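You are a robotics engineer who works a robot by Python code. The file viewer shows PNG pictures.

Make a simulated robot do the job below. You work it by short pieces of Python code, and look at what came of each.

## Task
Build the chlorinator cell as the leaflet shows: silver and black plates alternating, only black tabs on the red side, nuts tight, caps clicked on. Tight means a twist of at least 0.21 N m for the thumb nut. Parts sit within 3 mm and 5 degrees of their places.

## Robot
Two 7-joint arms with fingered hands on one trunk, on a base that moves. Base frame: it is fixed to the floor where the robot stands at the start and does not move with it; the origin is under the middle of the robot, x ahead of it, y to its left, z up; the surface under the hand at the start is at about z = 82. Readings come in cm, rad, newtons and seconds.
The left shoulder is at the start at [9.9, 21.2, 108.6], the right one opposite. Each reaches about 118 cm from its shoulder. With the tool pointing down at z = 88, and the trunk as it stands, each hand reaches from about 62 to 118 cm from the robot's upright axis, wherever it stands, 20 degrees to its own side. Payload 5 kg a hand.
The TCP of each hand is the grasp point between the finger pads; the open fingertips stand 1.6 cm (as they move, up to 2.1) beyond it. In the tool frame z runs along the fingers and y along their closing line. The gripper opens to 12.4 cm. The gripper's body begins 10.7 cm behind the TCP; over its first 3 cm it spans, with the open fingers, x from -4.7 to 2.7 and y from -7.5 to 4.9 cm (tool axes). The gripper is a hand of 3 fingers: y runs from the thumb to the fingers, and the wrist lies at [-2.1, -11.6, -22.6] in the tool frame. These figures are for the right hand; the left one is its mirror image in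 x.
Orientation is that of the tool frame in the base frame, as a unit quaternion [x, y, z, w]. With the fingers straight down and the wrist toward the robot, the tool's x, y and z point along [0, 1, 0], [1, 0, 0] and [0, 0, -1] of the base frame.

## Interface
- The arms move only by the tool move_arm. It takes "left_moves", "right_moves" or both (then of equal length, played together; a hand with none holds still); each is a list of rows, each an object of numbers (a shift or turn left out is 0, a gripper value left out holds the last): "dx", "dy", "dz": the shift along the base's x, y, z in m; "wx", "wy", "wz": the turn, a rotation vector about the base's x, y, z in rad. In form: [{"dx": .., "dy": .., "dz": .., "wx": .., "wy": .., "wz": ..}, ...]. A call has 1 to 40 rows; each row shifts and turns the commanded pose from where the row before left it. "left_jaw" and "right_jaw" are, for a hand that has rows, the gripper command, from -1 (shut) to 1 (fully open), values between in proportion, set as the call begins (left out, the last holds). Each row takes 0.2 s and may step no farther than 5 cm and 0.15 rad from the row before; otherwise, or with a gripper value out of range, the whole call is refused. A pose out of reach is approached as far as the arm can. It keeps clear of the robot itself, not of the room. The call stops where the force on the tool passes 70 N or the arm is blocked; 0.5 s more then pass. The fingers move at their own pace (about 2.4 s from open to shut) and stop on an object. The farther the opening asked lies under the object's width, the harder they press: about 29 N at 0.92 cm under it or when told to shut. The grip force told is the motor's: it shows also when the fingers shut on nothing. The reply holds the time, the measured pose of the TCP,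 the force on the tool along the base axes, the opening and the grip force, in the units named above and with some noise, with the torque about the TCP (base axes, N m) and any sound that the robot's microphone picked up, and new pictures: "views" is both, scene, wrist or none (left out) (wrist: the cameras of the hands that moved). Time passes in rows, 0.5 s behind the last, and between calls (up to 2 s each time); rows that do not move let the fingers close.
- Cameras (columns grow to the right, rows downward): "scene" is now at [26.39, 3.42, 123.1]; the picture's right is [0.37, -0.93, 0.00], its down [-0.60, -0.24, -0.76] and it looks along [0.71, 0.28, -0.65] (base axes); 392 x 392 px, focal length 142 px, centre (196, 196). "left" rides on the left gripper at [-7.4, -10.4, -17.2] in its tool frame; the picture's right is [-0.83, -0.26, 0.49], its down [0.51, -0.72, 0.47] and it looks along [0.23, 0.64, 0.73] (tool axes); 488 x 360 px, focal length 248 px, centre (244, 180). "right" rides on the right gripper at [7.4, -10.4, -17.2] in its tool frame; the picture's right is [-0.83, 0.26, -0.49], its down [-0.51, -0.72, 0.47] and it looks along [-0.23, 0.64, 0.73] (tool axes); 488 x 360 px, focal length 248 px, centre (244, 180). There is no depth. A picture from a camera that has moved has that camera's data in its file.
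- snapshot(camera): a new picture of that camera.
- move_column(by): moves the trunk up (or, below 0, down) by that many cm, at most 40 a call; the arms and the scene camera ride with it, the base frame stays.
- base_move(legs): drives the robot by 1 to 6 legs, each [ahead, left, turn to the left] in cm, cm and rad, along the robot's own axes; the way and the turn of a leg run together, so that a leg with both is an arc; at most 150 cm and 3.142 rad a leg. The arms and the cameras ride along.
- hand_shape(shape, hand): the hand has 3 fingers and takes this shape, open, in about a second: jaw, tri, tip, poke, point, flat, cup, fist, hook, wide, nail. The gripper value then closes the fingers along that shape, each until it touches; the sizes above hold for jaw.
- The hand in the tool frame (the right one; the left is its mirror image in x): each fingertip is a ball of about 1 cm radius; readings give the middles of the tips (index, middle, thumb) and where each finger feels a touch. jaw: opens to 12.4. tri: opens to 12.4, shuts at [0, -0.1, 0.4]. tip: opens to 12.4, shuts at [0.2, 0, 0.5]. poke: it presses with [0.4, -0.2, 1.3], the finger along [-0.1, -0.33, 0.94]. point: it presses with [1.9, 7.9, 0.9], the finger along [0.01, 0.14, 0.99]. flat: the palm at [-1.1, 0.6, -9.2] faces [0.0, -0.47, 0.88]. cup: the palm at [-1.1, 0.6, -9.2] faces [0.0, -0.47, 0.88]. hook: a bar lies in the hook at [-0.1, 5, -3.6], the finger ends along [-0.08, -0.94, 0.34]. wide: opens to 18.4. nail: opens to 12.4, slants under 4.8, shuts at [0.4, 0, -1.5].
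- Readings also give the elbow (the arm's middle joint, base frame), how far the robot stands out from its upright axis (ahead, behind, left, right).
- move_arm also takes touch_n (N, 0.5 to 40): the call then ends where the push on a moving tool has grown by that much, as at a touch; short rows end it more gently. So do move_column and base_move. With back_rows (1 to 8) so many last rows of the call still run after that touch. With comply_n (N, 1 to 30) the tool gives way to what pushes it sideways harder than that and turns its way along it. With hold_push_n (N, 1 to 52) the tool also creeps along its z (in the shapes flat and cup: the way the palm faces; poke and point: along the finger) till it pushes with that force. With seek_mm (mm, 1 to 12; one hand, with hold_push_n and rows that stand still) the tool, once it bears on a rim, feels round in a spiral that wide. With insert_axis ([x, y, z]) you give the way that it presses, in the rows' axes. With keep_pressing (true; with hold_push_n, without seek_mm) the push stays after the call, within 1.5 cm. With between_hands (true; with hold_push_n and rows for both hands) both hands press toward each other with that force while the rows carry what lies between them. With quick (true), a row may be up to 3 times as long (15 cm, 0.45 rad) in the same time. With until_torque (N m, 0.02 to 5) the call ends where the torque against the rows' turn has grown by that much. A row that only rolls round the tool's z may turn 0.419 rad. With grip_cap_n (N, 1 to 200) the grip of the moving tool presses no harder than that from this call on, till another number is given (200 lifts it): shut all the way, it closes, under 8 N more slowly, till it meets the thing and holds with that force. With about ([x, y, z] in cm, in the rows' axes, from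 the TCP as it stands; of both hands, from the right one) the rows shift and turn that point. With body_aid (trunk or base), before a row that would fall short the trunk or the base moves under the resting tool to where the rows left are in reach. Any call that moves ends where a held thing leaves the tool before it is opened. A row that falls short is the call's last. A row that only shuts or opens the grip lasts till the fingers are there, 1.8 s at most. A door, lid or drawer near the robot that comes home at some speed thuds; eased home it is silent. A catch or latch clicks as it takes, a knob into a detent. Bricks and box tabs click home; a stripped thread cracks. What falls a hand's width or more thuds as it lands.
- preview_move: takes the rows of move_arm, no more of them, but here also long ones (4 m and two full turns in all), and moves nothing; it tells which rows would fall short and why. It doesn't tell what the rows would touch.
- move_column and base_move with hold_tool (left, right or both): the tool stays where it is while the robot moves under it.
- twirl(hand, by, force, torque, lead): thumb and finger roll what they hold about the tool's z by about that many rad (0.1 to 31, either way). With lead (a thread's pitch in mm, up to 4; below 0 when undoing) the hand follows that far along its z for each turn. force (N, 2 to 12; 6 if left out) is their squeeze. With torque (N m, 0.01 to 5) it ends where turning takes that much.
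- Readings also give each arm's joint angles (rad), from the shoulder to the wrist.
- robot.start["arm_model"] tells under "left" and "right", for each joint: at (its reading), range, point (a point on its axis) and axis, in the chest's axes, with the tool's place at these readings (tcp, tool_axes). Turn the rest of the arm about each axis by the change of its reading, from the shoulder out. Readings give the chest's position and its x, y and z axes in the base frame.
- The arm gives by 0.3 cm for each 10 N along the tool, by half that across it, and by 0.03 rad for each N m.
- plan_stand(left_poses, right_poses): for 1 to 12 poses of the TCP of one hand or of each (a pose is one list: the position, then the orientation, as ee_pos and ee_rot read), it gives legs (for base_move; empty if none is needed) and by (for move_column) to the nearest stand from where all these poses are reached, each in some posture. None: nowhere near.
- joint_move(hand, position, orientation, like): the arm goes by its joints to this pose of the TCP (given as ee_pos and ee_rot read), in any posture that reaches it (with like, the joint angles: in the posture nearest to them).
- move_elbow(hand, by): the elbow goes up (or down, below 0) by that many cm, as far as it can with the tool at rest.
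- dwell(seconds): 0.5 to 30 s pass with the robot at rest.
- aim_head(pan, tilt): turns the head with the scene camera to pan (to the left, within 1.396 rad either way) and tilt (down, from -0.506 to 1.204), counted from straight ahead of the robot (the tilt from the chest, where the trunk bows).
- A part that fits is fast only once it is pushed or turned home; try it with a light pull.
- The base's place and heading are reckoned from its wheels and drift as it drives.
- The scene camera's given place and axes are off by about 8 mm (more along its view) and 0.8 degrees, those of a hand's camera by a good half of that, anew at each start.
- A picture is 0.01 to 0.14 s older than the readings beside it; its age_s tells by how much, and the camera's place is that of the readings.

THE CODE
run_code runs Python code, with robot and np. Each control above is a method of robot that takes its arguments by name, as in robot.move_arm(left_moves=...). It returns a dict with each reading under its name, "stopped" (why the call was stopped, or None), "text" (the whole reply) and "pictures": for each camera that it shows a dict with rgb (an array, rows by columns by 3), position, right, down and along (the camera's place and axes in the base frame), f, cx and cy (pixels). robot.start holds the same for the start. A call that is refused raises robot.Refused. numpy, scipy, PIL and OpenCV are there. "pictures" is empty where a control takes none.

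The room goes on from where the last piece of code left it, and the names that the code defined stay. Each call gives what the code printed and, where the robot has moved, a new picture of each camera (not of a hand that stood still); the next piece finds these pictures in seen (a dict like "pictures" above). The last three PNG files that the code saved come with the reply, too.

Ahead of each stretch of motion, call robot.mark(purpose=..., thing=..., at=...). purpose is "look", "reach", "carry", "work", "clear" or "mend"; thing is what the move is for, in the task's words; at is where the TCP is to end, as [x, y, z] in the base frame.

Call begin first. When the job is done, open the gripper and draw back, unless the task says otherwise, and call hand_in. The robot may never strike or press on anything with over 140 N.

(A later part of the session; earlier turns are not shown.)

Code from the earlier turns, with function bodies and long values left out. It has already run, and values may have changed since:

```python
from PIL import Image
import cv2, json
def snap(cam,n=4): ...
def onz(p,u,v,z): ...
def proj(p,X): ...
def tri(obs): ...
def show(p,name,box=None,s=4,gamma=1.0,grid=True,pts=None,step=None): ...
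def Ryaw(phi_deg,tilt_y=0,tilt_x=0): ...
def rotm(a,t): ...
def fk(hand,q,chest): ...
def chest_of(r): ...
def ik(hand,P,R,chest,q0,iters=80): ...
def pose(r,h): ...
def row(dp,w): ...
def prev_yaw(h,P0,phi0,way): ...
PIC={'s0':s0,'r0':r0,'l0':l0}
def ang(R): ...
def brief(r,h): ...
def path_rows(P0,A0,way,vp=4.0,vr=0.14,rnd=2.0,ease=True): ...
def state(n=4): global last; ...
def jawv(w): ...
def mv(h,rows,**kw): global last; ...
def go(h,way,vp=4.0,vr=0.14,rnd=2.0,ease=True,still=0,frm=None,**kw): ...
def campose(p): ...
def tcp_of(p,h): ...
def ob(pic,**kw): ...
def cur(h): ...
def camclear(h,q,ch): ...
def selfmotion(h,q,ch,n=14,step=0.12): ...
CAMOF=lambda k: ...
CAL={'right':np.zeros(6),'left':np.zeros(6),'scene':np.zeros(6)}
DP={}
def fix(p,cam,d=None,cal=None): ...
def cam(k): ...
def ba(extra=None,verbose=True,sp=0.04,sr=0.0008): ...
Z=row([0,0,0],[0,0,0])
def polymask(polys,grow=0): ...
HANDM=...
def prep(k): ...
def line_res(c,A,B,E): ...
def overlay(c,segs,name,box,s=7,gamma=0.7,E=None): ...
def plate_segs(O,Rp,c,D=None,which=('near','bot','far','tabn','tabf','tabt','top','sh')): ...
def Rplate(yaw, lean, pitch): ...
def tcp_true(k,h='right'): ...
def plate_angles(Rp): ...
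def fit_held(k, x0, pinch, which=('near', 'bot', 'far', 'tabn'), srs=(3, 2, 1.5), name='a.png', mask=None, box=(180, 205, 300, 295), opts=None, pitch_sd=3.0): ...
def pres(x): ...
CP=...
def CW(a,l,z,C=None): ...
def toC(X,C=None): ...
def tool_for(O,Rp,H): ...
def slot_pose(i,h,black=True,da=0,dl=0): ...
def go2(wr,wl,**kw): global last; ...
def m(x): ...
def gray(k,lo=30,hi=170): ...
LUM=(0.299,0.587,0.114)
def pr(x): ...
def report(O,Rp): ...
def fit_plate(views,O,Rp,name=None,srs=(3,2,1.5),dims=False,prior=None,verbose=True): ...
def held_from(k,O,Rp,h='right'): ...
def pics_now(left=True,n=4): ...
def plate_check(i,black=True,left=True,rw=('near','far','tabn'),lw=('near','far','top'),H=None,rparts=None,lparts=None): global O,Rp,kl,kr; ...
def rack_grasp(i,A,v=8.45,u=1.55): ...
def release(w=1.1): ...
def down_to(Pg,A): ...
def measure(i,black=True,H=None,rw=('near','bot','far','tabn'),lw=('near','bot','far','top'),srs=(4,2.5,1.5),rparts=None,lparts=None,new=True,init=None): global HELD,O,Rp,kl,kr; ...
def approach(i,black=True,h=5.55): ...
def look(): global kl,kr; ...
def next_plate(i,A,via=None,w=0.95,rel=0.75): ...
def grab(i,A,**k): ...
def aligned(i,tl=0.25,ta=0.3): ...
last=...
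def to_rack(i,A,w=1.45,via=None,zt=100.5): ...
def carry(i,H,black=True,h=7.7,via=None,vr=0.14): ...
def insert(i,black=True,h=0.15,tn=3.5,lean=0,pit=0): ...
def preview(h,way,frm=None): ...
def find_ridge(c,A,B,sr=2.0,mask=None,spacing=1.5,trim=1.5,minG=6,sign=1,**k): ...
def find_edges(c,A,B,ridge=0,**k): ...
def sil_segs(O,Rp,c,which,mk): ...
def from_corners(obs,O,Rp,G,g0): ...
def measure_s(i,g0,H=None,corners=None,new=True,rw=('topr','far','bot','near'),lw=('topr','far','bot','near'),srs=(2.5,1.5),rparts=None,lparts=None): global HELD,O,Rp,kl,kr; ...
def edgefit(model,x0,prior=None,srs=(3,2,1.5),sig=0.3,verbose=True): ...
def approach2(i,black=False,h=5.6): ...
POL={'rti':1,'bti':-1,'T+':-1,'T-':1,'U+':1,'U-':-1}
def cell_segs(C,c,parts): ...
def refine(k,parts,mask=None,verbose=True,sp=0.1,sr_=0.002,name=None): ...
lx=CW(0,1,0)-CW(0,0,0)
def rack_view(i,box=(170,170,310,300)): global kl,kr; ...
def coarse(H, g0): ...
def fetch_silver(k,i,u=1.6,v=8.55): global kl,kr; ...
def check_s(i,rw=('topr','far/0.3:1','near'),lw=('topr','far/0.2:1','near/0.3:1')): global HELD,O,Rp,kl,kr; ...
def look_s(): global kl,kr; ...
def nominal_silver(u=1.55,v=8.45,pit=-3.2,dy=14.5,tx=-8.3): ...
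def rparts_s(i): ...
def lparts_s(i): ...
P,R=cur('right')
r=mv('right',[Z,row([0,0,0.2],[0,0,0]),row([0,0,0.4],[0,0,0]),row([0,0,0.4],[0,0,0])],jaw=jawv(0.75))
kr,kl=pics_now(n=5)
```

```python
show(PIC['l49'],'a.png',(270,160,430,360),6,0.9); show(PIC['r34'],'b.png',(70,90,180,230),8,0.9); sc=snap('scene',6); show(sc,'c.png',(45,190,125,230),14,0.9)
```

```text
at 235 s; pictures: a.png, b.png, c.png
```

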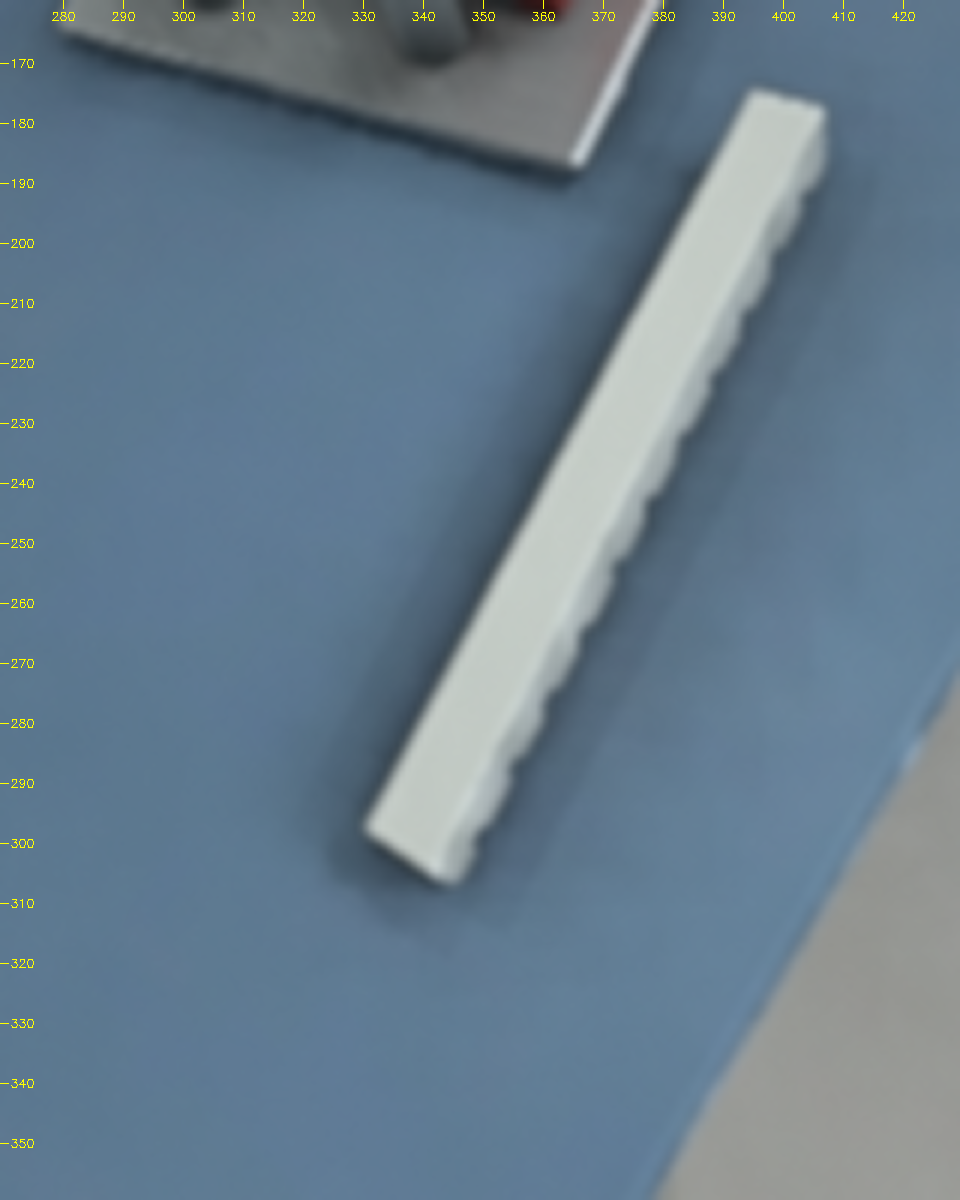

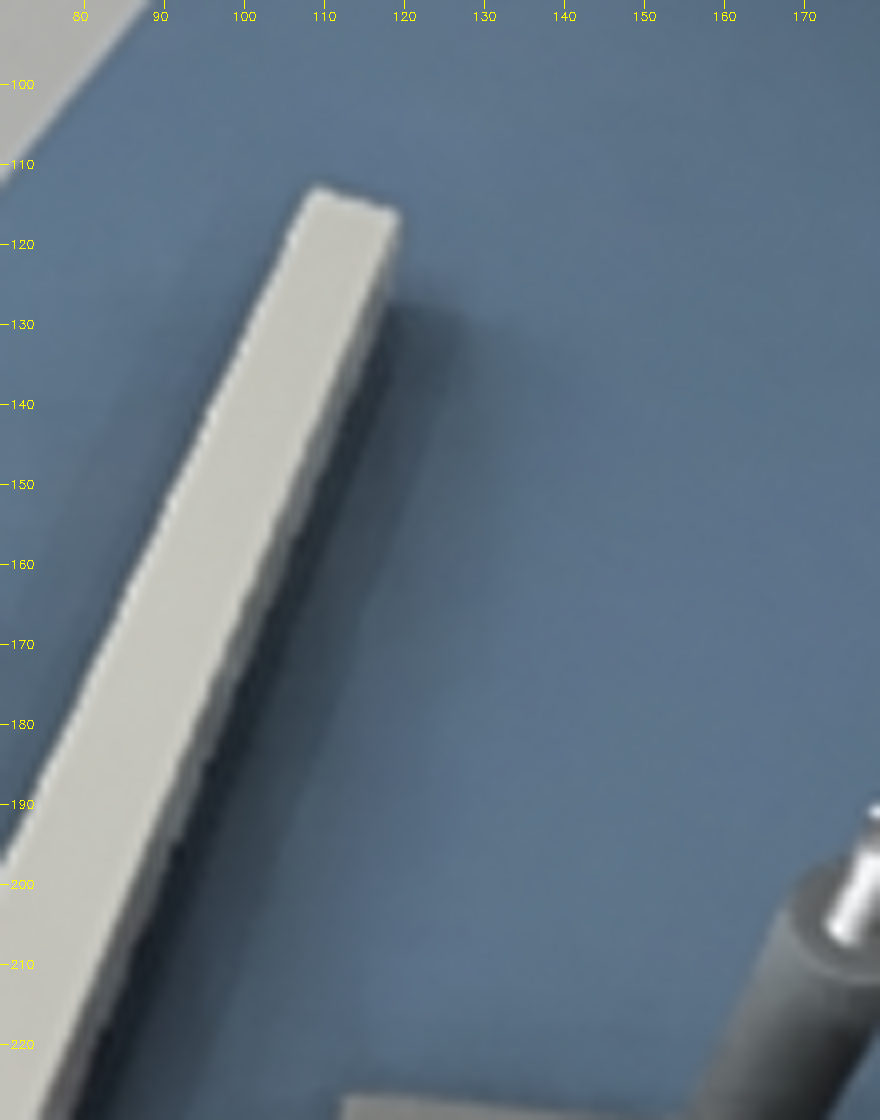

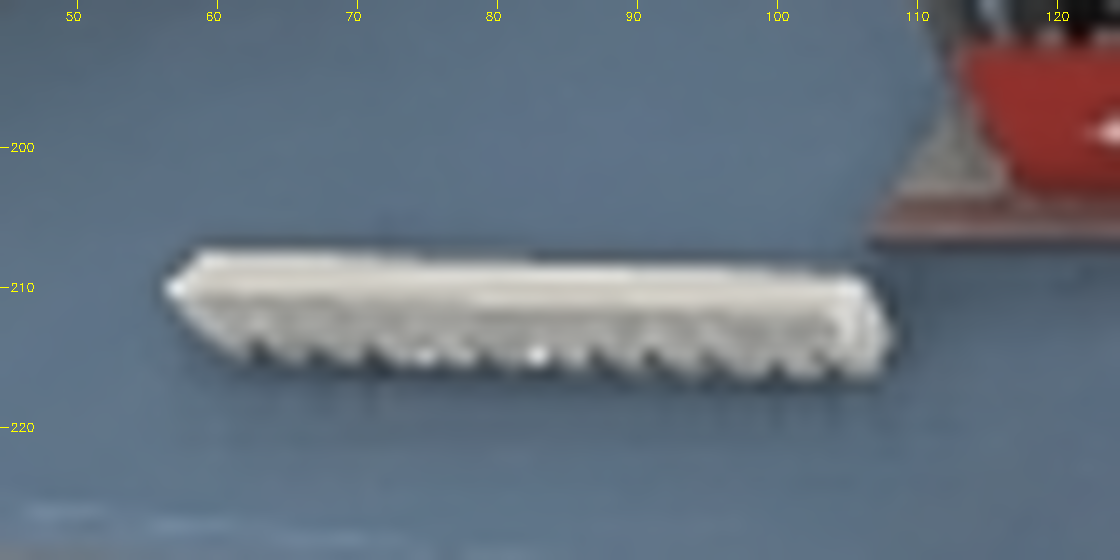

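```python
for k in ('r34','r32','r8','r11','r16','r40'): prep(k)
refine('l49',lparts_s(11))
cl,cr=cam('l49'),cam('r34')
X1,e=tri([(cl,330,297.5),(cr,119.5,116)]); print(X1,e)
X2,e=tri([(cl,342,305),(cr,108.7,112.3)]); print(X2,e)
for uv in [(394.5,174),(407,177.3)]: print(onz(cl,*uv,X1[2]))
```

```text
l49 dp [ 0.08  0.   -0.   -0.04  0.03 -0.03] n 24 rms 0.31
[42.58 65.36 85.12] [array([0.5, 0.1]), array([ 0.4, -0. ])]
[41.23 64.83 85.17] [array([-0.1, -0. ]), array([-0.1,  0. ])]
[48.84 48.2  85.12]
[47.43 47.68 85.12]
at 235 s; pictures: none, as the robot has not moved
```

```python
from scipy.spatial.transform import Rotation as Rot_
def Rz_(d): return Rot_.from_euler('z',d,degrees=True).as_matrix()
def box_edges(O,R,half,c,top_only=False,sil_only=True,up_all=False):
    # box centre O, axes R (cols), half sizes; returns silhouette edges as seen from c: (A,B,name)
    C=np.asarray(c['position']); v=R.T@(C-O); out=[]
    vis={(ax,s):(s*v[ax]>half[ax]) for ax in range(3) for s in (-1,1)}
    for ax in range(3):
        a,b=[j for j in range(3) if j!=ax]
        for sa in (-1,1):
            for sb in (-1,1):
                n=vis[(a,sa)]+vis[(b,sb)]
                if n==0 or (sil_only and n==2): continue
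                p=np.zeros(3); p[a]=sa*half[a]; p[b]=sb*half[b]; d=np.zeros(3); d[ax]=half[ax]
                top=(ax!=2 and p[2]>0)
                if top_only and not top: continue
                out.append((O+R@(p-d),O+R@(p+d),(ax,sa,sb)))
    return out
ks=['l49','r34','r32','r11','r16','r40','r8']
for k in ks: prep(k)
def mcomb(x):
    R=Rz_(x[3]); out=[]
    for k in ks:
        c=prep(k)
        for A,B,nm in box_edges(np.r_[x[:2],x[2]-1.35],R,[x[4]/2,x[5]/2,1.35],c,top_only=True): out.append((c,A,B,dict(ch=LUM)))
    return out
xc,E=edgefit(mcomb,[45.02,56.52,85.12,110,18.2,1.5],srs=(2.5,1.5))
M=mcomb(xc)
def ov(k,M,E,name,pad=10,s=None,extra=[]):
    c=prep(k); sel=[j for j,sg in enumerate(M) if np.allclose(sg[0]['position'],c['position'])]
    pts=np.array([proj(c,p) for j in sel for p in M[j][1:3]]); lo=np.clip(pts.min(0)-pad,0,None).astype(int); hi=np.minimum(pts.max(0)+pad,c['rgb'].shape[1::-1]).astype(int)
    overlay(c,[M[j][1:3] for j in sel]+extra,name,(*lo,*hi),s or int(min(12,1100/max(hi-lo))),gamma=0.85,E=[E[j] for j in sel] if E else None)
ov('l49',M,E,'a.png'); ov('r11',M,E,'b.png')
```

```text
fit [ 44.99  56.55  85.09 109.75  18.23   1.46] sd [0.01 0.01 0.01 0.06 0.01 0.01]
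   edges [(91, 0.19, 0.06), (93, -0.08, 0.19), (7, -0.22, 0.06), (8, 0.16, 0.02), (82, -0.36, 0.09), (85, -0.0, 0.1), (11, 0.06, 0.13), (6, -0.21, 0.08), (24, 1.23, 0.04), (1, 1.22, 0.0), (8, -0.16, 0.12), (5, -1.06, 0.04), (65, -0.53, 0.08), (49, -1.16, 0.1), (9, -0.03, 0.07), (5, 0.24, 0.1), (56, 1.0, 0.13), (57, 0.39, 0.16), (8, 0.19, 0.07), (5, 0.08, 0.05), 0, (42, 1.02, 0.13), (9, 0.01, 0.06), (6, -0.26, 0.19), (67, 0.04, 0.07), (68, -0.51, 0.13), (7, 0.08, 0.07), (5, -0.09, 0.05)]
at 235 s; pictures: a.png, b.png
```

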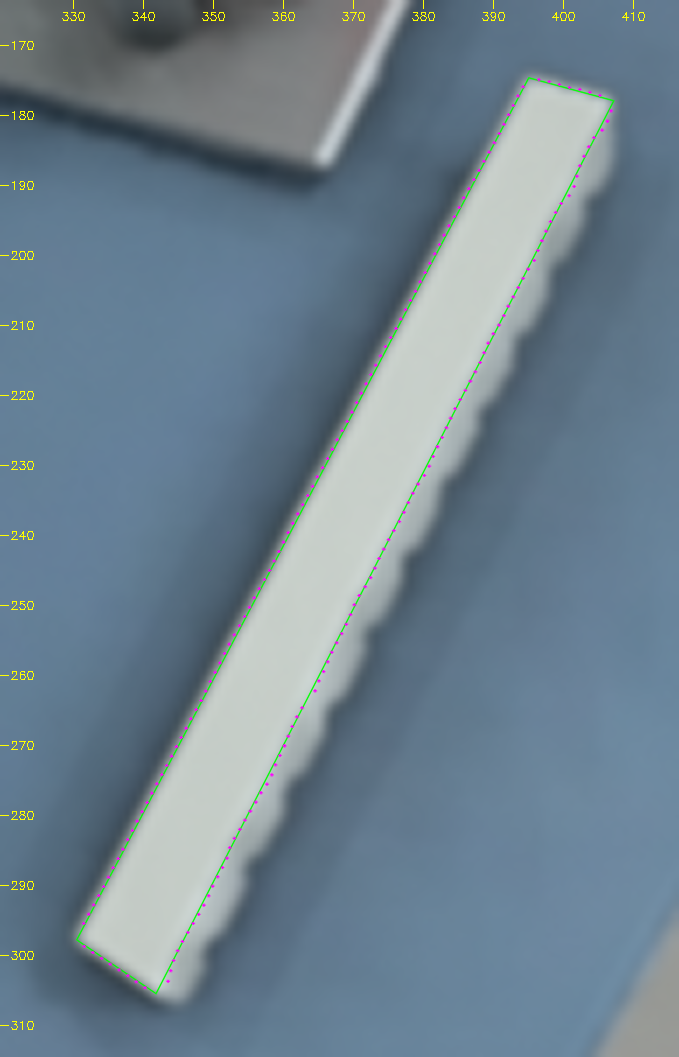

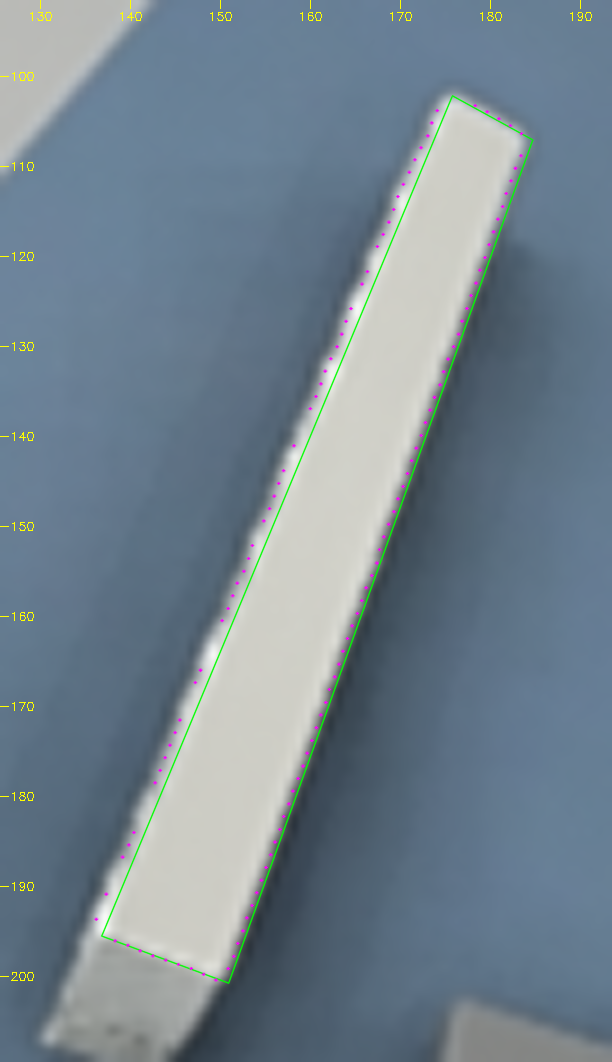

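```python
def face(c,O,eu,ev,ur,vr,res=0.02,gamma=0.9):
    us=np.arange(ur[0],ur[1],res); vs=np.arange(vr[1],vr[0],-res); U,V=np.meshgrid(us,vs)
    uv=proj(c,O+U[...,None]*eu+V[...,None]*ev).astype(np.float32)
    im=cv2.remap(np.asarray(c['rgb'],np.float32),uv[...,0],uv[...,1],cv2.INTER_CUBIC); im=(255*(np.clip(im,0,255)/255)**gamma).astype(np.uint8).copy()
    for u in range(int(np.ceil(ur[0])),int(ur[1])+1): X=int((u-ur[0])/res); cv2.line(im,(X,0),(X,6),(255,255,0),1); cv2.putText(im,str(u),(X-6,18),0,0.4,(255,255,0),1)
    for v in range(int(np.ceil(vr[0])),int(vr[1])+1): Y=int((vr[1]-v)/res); cv2.line(im,(0,Y),(10,Y),(255,255,0),1); cv2.putText(im,str(v),(12,Y+4),0,0.4,(255,255,0),1)
    return im
Rc=Rz_(xc[3]); Oc=np.r_[xc[:2],82.4]+Rc[:,1]*0.75
PIC['s_c']=snap('scene',12)
ims=[face(cam(k),Oc,-Rc[:,0],np.array([0,0,1.]),(-10.5,10.5),(-0.7,3.7)) for k in ('s_c','s0','l49','l1')]
Image.fromarray(np.vstack(ims)).save('a.png')
print([k for k in PIC if k[0]!='r' and k[0]!='l' or not k[1:].isdigit()]); import os; print(sorted(os.listdir('.')))
```

```text
['s0', 'rposts', 'rsil', 's_c']
['.link', '.mark', '.new', '.shown', 'a.png', 'b.png', 'c.png', 'l.png', 'now.json', 'o.png', 'pics', 'printed.txt', 'r.png', 's.png']
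at 235 s; pictures: a.png
```

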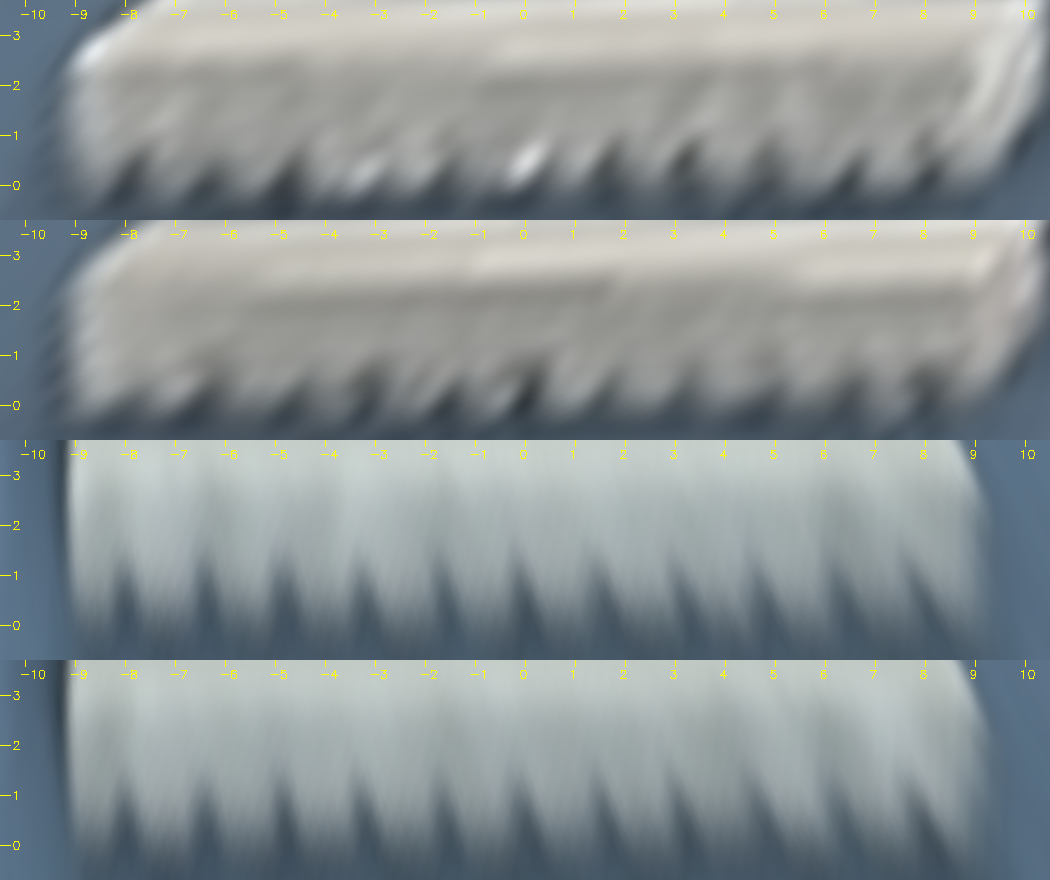

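```python
print(CAL); print(last['left_fingertips'], last['left_joint angles'], last['left_elbow']); print(cur('left'))
show(PIC['l49'],'a.png',(0,100,300,360),4,0.7)
```

```text
{'right': array([-0.33, -0.16, -0.52,  0.  , -0.  ,  0.  ]), 'left': array([ 0.17,  0.07,  0.18, -0.  , -0.01, -0.  ]), 'scene': array([ 0.25, -0.38, -0.03, -0.  ,  0.01, -0.01])}
[[-0.8, 3.41, 0.55], [1.45, 3.52, 0.5], [-0.02, -3.57, 0.32]] [0.372, 1.124, 1.072, 1.922, 1.515, -1.799, -0.223] [6.89, 65.64, 91.85]
(array([ 46.93,  66.04, 102.11]), array([[ 0.26,  0.97,  0.  ],
       [ 0.97, -0.26, -0.  ],
       [-0.  ,  0.  , -1.  ]]))
at 235 s; pictures: a.png
```

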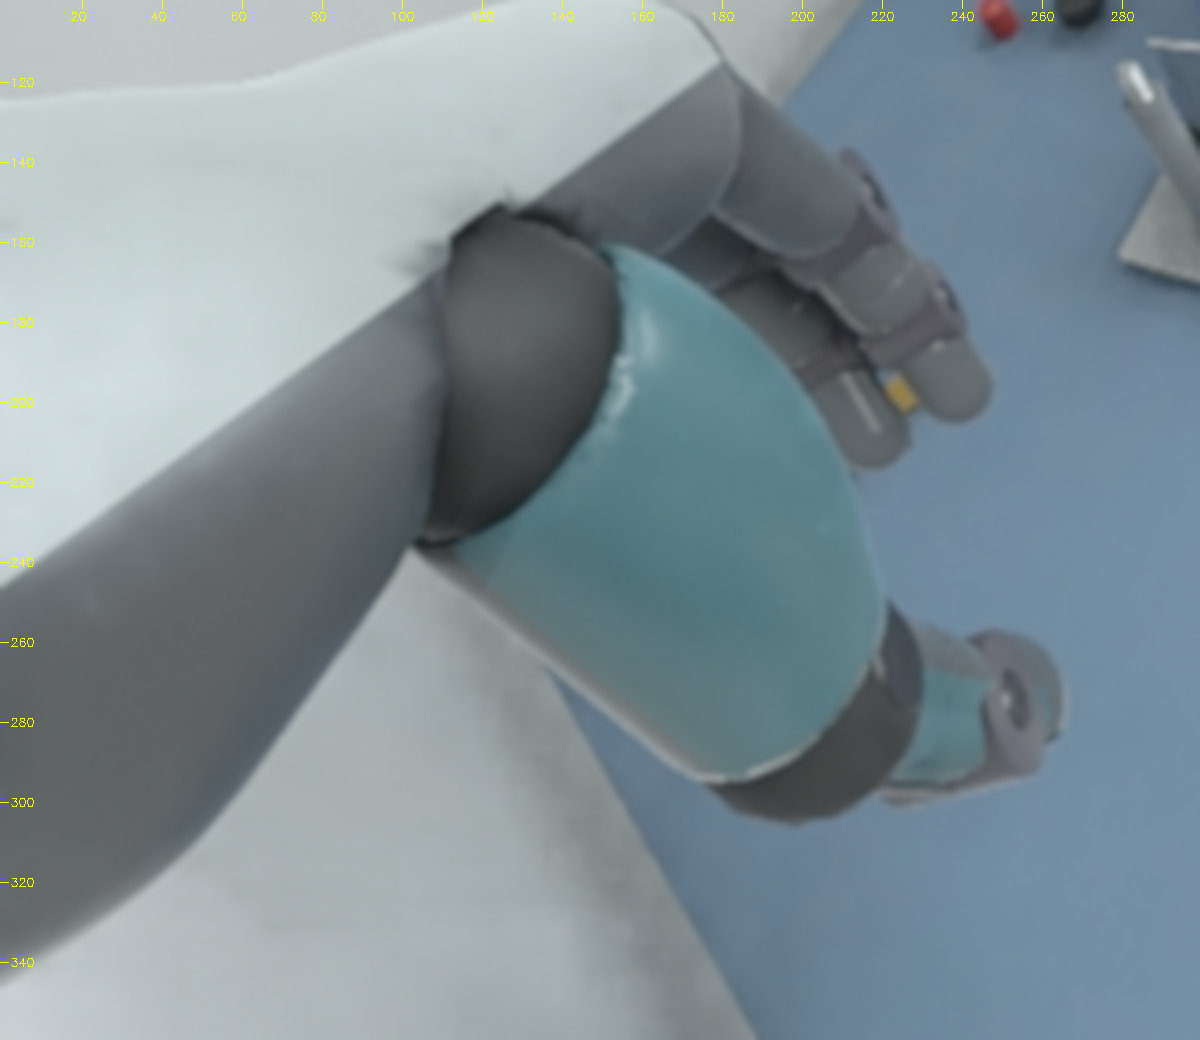

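```python
ec=Rz_(xc[3])[:,0]; LC=1.2
Pcomb=np.r_[xc[:2],0]+ec*LC; Pcomb[2]=85.09-0.55+0.48; Acomb=np.array([xc[3]-90,0,0])
Pr,Rr=cur('right'); Ar=ang(Rr)
robot.mark(purpose='reach',thing='comb',at=[float(v) for v in Pcomb])
Pobs=CW(3.5,-17,16)
print(Pobs,Pcomb)
r=go2([(Pr+lx*0.3+[0,0,0.6],Ar),(Pr+lx*0.3+[0,0,5.5],Ar),(Pobs,Ar)],[(Pcomb+[0,0,8],Acomb),(Pcomb+[0,0,3.0],Acomb)],vp=2.5,vr=0.1,rnd=1.5,left_jaw=jawv(3.8))
r=mv('left',[Z,Z])
kr,kl=pics_now(n=4); print(last['left_fingertips'])
ks=[kl,kr]; M=mcomb(xc); E=[find_edges(c_,A,B,sr=3,ch=LUM) for c_,A,B,o in M]; ov(kl,M,E,'a.png',pad=30); ov(kr,M,E,'b.png',pad=30)
```

```text
[72.97 28.22 99.18] [44.58 57.68 85.02]
t=237.2 right P=[72.9  28.23 99.19] ang=[99.68  2.43 -6.65] F=[0.3 0.2 0.2] T=[ 0.01 -0.01 -0.03] open=0.88 grip=0.0 stop=None
   > left joints allow a turn about the tool's z of: [2.618, -1.047]
   > right joints allow a turn about the tool's z of: [3.491, -1.222]
t=237.2 left P=[44.55 57.73 88.1 ] ang=[19.79  0.13 -0.19] F=[-0.2  0.2 -0.4] T=[0.   0.02 0.  ] open=3.67 grip=0.1 stop=None
   > left joints allow a turn about the tool's z of: [2.618, -1.047]
   > right joints allow a turn about the tool's z of: [3.491, -1.222]
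t=237.7 left P=[44.55 57.74 88.14] ang=[19.63  0.13 -0.19] F=[-0.2 -0.2 -1.1] T=[ 0.   -0.02 -0.02] open=3.67 grip=0.1 stop=None
   > left joints allow a turn about the tool's z of: [2.618, -1.047]
[[-0.74, 2.82, 0.44], [1.43, 2.91, 0.53], [-0.03, -2.97, 0.3]]
at 238 s; pictures: scene, right, left, a.png, b.png
```

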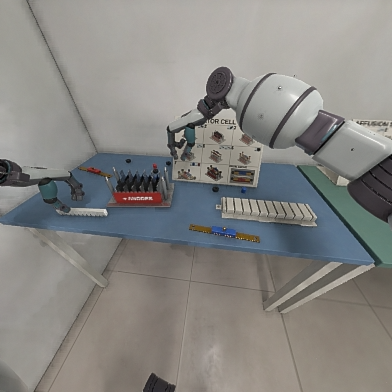

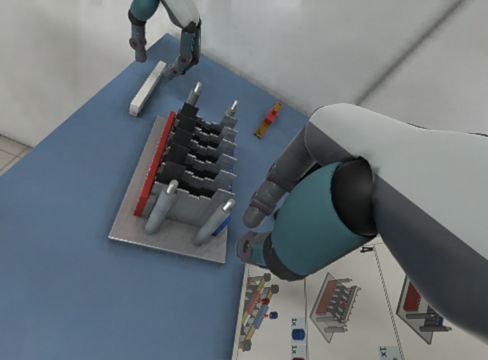

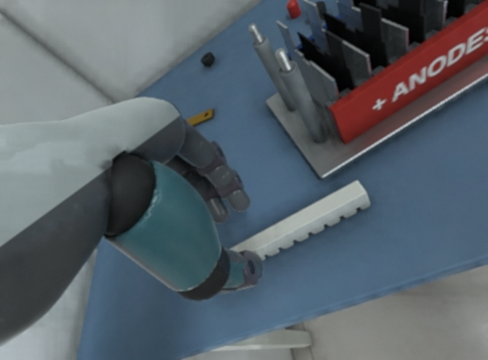

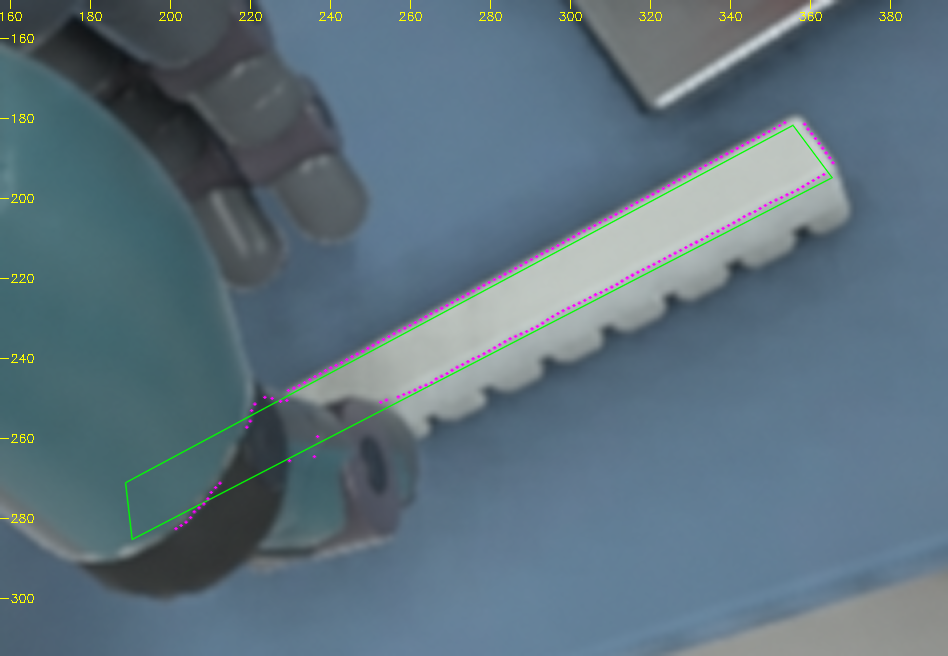

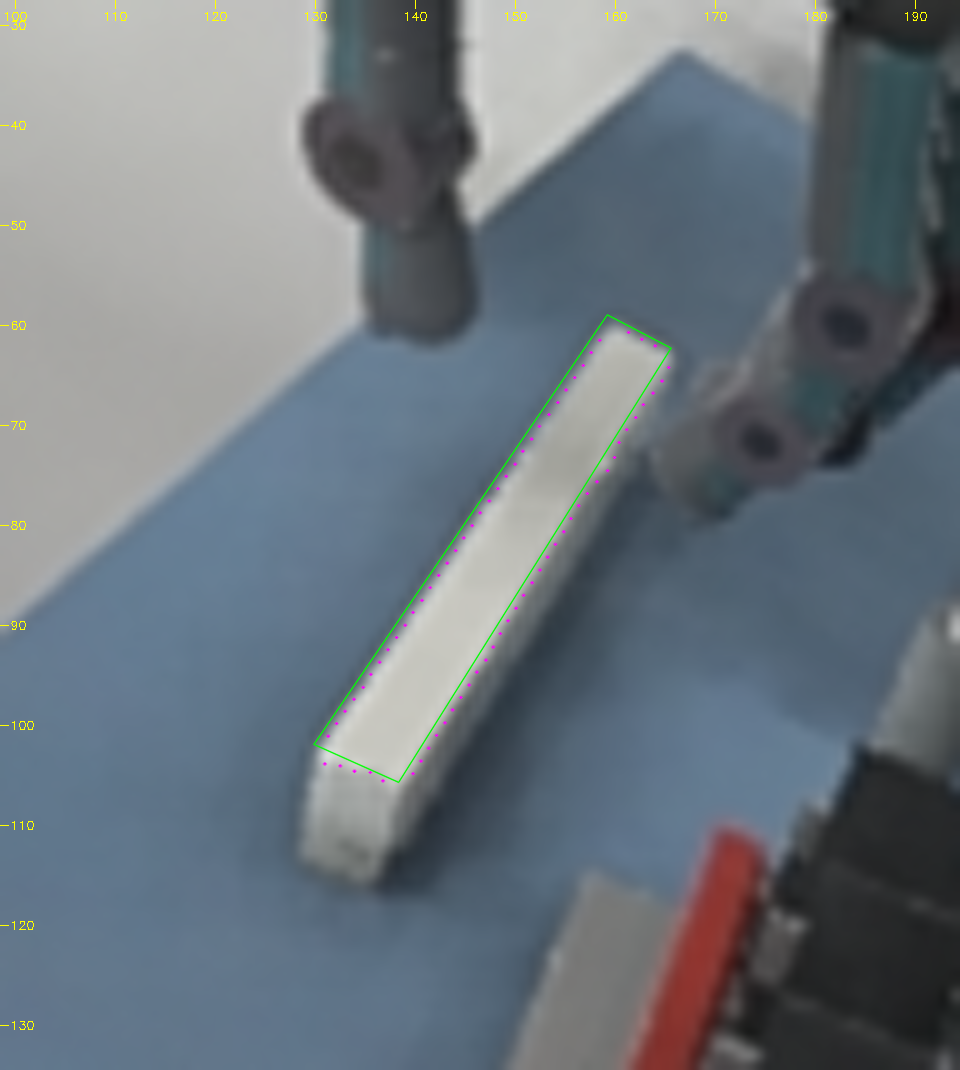

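```python
print(POL)
print(CP)
show(PIC[kl],'a.png',(240,0,488,200),5,0.75)
```

```text
{'rti': 1, 'bti': -1, 'T+': -1, 'T-': 1, 'U+': 1, 'U-': -1}
{'cx': 63.18496930429149, 'cy': 42.54870310509399, 'psi': 22.696873339236554, 'z0': 83.17977767289042, 'bw': 8.031319317408292, 'bl': 13.004533366203091, 'wi': 5.068963503274901, 'wo': 6.047350524908357, 'wh': 5.178257213917324, 'wl': 9.180073169938712, 'ti': 4.3, 'pitch': 1.599462342188672, 'pa': 3.4, 'pl': 10.6, 'ph': 11.3, 'th': 4.723430960686841, 'mouth': 0.58, 'mouthU': 0.55}
at 238 s; pictures: a.png
```

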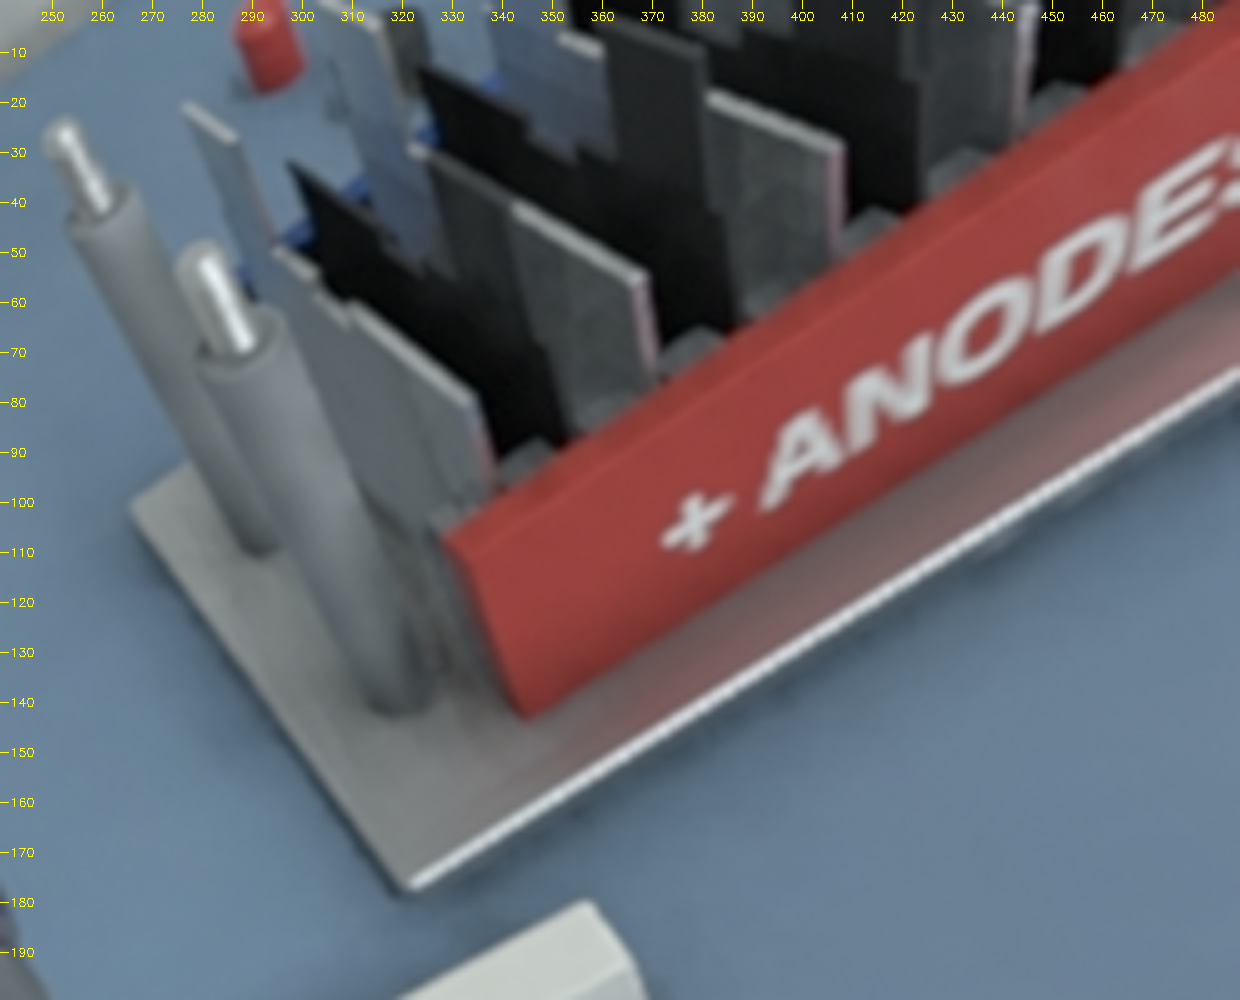

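```python
def cyl_sil(c,A,B,r,o=None):
    C=np.asarray(c['position']); ax=(B-A)/np.linalg.norm(B-A); v=C-A; v=v-ax*(v@ax); d=np.linalg.norm(v); v/=d; w=np.cross(ax,v); cs=r/d; sn=np.sqrt(1-cs*cs)
    return [(A+r*(cs*v+s*sn*w),B+r*(cs*v+s*sn*w),dict(o or {})) for s in (1,-1)]
def post_segs(c,which,h0=0.5,h1=9.7):
    out=[]
    for w in which:
        sa,sl=w[:2]; a,b=(w[2:4] if len(w)>2 else (h0,h1))
        out+=cyl_sil(c,CW(sa*CP['pa'],sl*CP['pl'],a),CW(sa*CP['pa'],sl*CP['pl'],b),0.8,dict(minG=3))
    return out
def pmask(*polys):
    m_=np.zeros((360,488),np.uint8)
    for p in polys: cv2.fillPoly(m_,[np.array(p,np.int32)],1)
    return m_>0
def refine2(k,fn,mask=None,sp=0.1,sr_=0.002,name=None,srs=(2.8,2,1.5),pad=8):
    prep(k)
    def m_(x):
        c=fix(PIC[k],CAMOF(k),x); return [(c,A,B,dict(o,mask=mask,**({'srmax':3} if 'pol' in o else {}))) for A,B,o in fn(c)]
    x,E=edgefit(m_,np.zeros(6),lambda x:np.r_[x[:3]/sp,x[3:]/sr_],srs=srs,verbose=False); DP[k]=x; M=m_(x)
    rs=np.array([np.median(line_res(*s[:3],e)) for s,e in zip(M,E) if len(e)])
    print(k,'dp',x*[1,1,1,57,57,57],'n',len(rs),'rms',round(float(np.sqrt((rs**2).mean())),2),np.round(rs,1))
    if name: ov(k,M,E,name,pad=pad)
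COMBH=np.array([18.23,1.46,2.7])/2
def comb_segs(c,O,R,**kw): return [(A,B,dict(ch=LUM)) for A,B,n in box_edges(O,R,COMBH,c,**kw)]
Ocomb=np.r_[xc[:2],xc[2]-1.35]
LM=pmask([(0,100),(180,90),(255,195),(250,215),(228,235),(268,250),(268,290),(200,310),(0,360)])
fn=lambda c:cell_segs(CP,c,['rbo','rLv','rLt','bLL','bF','rti/6:11'])+post_segs(c,[(1,1),(-1,1,0.3,3)])+comb_segs(c,Ocomb,Rz_(xc[3]),top_only=True,sil_only=False)
refine2(kl,fn,LM,name='a.png'); P,R=tcp_true(kl,'left'); print(P,ang(R),'target',Pcomb, 'raw',cur('left')[0])
```

```text
l50 dp [-0.1   0.11 -0.07  0.17  0.16 -0.15] n 13 rms 0.45 [ 0.6  0.1 -0.2 -0.3  0.1  1.3  0.1  0.4 -0.5  0.2  0.  -0.2 -0. ]
[44.63 57.77 88.15] [19.52  0.2  -0.1 ] target [44.58 57.68 85.02] raw [44.76 57.62 88.2 ]
at 238 s; pictures: a.png
```

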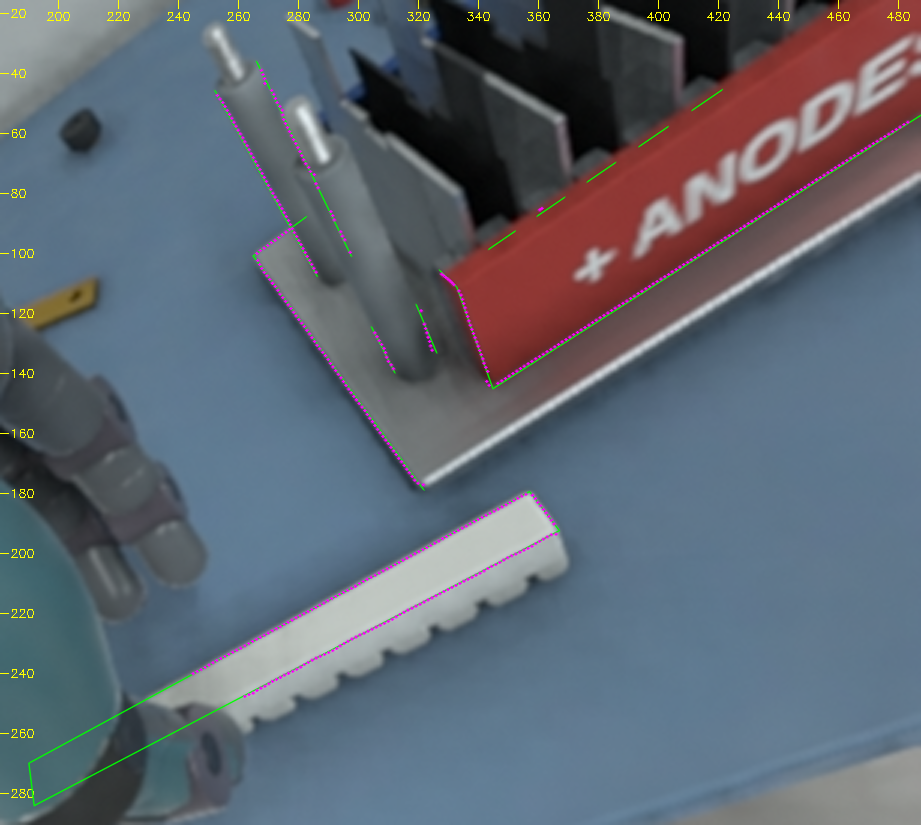

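```python
r=go('left',[(Pcomb,Acomb)],frm=(P,R),vp=1.0,still=1,jaw=jawv(2.6)); r=mv('left',[Z],jaw=-1); print(r['left_fingertips'],r['left_touch'])
kr,kl=pics_now(n=4); LM=pmask([(0,100),(180,90),(258,205),(258,240),(262,250),(262,285),(200,305),(0,360)])
refine2(kl,fn,LM,name='a.png'); P,R=tcp_true(kl,'left'); print(P,ang(R),'target',Pcomb); show(PIC[kr],'b.png',(110,30,200,130),10,0.8)
```

```text
t=239.1 left P=[44.49 57.65 84.92] ang=[20.04  0.23 -0.12] F=[-0.7  0.6 -0.5] T=[ 0.01 -0.01 -0.02] open=2.6 grip=0.0 stop=None
   > left joints allow a turn about the tool's z of: [2.793, -1.222]
t=240.4 left P=[44.5  57.69 84.94] ang=[20.11  0.16 -0.03] F=[-0.1  0.   0. ] T=[-0.02 -0.02 -0.01] open=1.02 grip=28.7 stop=None
   > left joints allow a turn about the tool's z of: [2.793, -1.222]
[[-0.76, 1.32, 0.49], [1.51, 1.41, 0.53], [-0.11, -1.62, 0.28]] [[-0.8, 0.6, 0.54], [1.57, 0.55, 0.4], [-0.05, -0.83, 0.45]]
l51 dp [-0.22 -0.09 -0.06  0.23 -0.18  0.01] n 14 rms 0.39 [-0.1  0.6 -0.4 -0.3  0.2  0.3  0.7  0.5 -0.1  0.5 -0.3  0.5  0.1 -0. ]
[44.39 57.65 84.83] [20.06  0.24 -0.33] target [44.58 57.68 85.02]
at 240 s; pictures: scene, left, a.png, b.png
```

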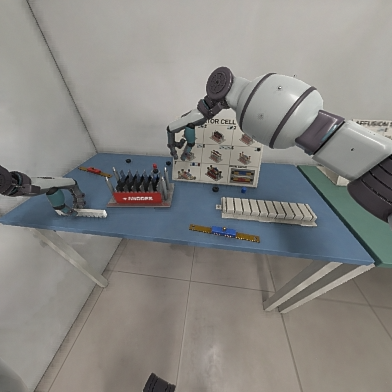

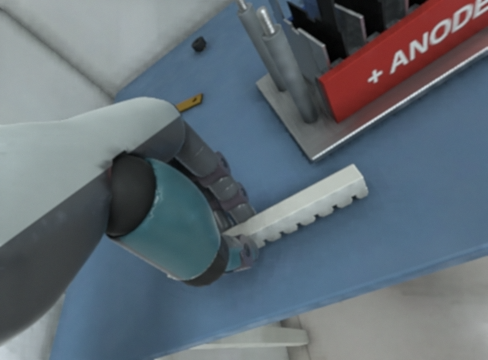

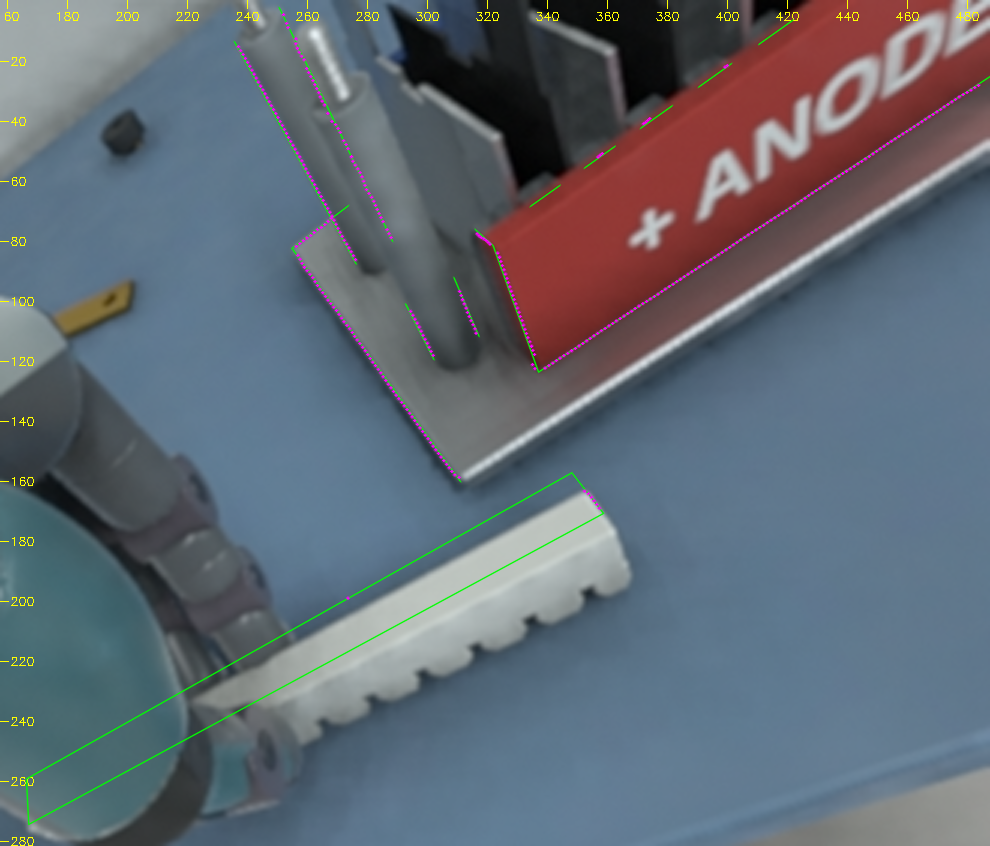

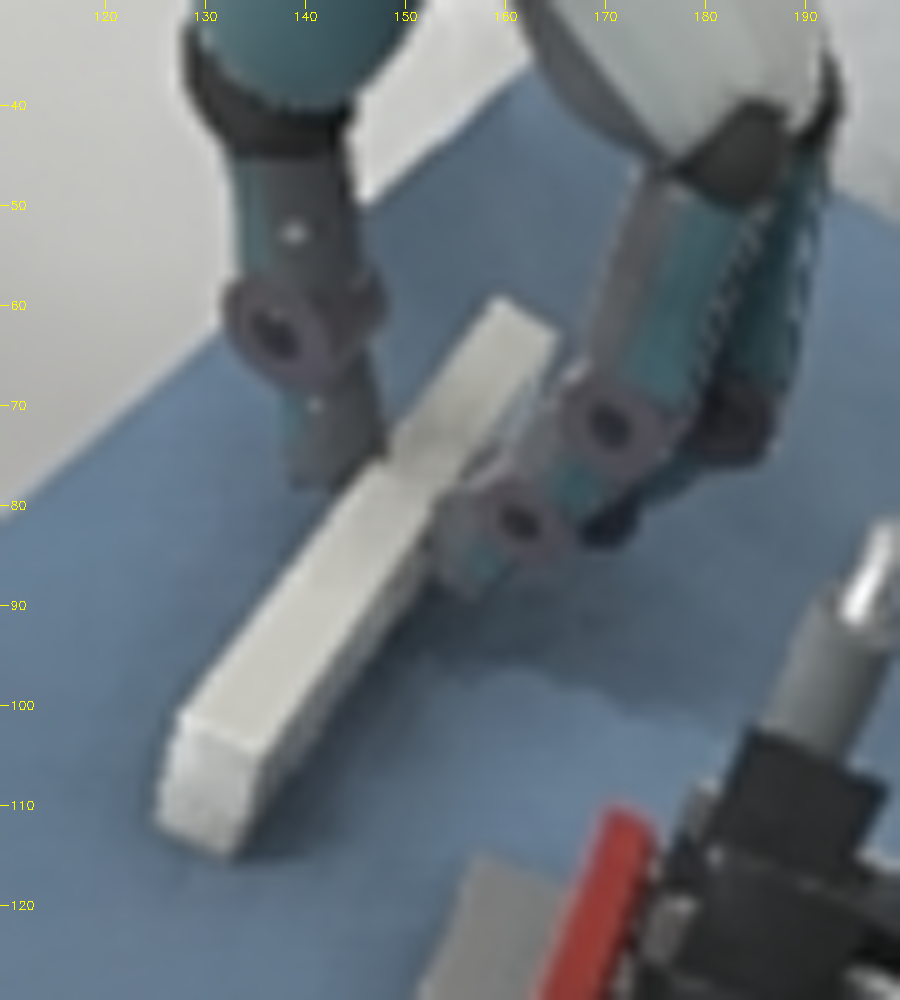

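```python
fnL=lambda c:cell_segs(CP,c,['rbo','rLv','rLt','bLL','bF'])+post_segs(c,[(1,1),(-1,1,0.3,3)])
refine2(kl,fnL,LM)
RM=HANDM
fnR=lambda c:cell_segs(CP,c,['rti','rtoC','rLt','bRall'])+post_segs(c,[(1,-1),(-1,-1),(1,1,7.5,9.7),(-1,1,8,9.7)])
refine2(kr,fnR,RM,name='c.png')
def Rcomb(yaw,roll,pitch): return Rot_.from_euler('ZXY',[yaw,roll,pitch],degrees=True).as_matrix()
def comb_angles(R): return Rot_.from_matrix(R).as_euler('ZXY',degrees=True)
def fit_comb(x0,views,sd=(0.3,0.3,0.3,3,3,3),srs=(3,2,1.5),names=('a.png','b.png')):
    x0=np.array(x0,float)
    def m_(x):
        out=[]
        for k,mk,sel in views:
            c=prep(k)
            for A,B,n in box_edges(x[:3],Rcomb(*x[3:]),COMBH,c,sil_only=False):
                if sel(n): out.append((c,A,B,dict(ch=LUM,mask=mk)))
        return out
    x,E=edgefit(m_,x0,lambda x:(x-x0)/np.array(sd),srs=srs); M=m_(x)
    for (k,_,_),nm in zip(views,names): ov(k,M,E,nm,pad=14)
    return x
top=lambda n:(n[0]!=2 and n[2]>0) or n[0]==2
RM2=RM|pmask([(135,60),(150,60),(150,77),(170,70),(170,92),(150,92),(150,80),(135,80)])
xh=fit_comb(np.r_[Ocomb+[-0.25,0,0],xc[3]-1.8,0,0],[(kl,LM,top),(kr,RM2,top)],srs=(4,3,2,1.5))
HC=held_from(kl,xh[:3],Rcomb(*xh[3:]),'left'); print(HC)
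```

```text
l51 dp [-0.25 -0.03  0.13  0.08  0.02 -0.07] n 9 rms 0.32 [ 0.2  0.5 -0.1 -0.4  0.1 -0.1  0.4 -0.4  0.3]
r60 dp [-0.04 -0.03  0.04  0.09  0.09  0.04] n 19 rms 0.32 [ 0.2 -0.6 -0.  -0.1  1.1  0.1 -0.   0.1 -0.1  0.3 -0.2  0.2  0.1  0.  -0.2 -0.   0.1 -0.  -0.1]
fit [ 44.64  56.41  83.63 108.54  -0.51  -0.02] sd [0.01 0.01 0.02 0.08 0.51 0.19]
   edges [(71, -0.07, 0.05), (78, -0.04, 0.16), (10, -0.03, 0.05), 0, (10, 0.04, 0.26), 0, (23, 0.1, 0.27), (25, 0.01, 0.07), (5, 0.48, 0.16), (3, 0.69, 0.1), (6, 0.05, 0.3), (6, 0.23, 0.17), (6, 0.0, 0.09)]
(array([-1.28, -0.12,  1.34]), array([[ 1.  ,  0.03,  0.  ],
       [ 0.03, -1.  , -0.01],
       [ 0.  ,  0.01, -1.  ]]))
at 240 s; pictures: c.png, a.png, b.png
```

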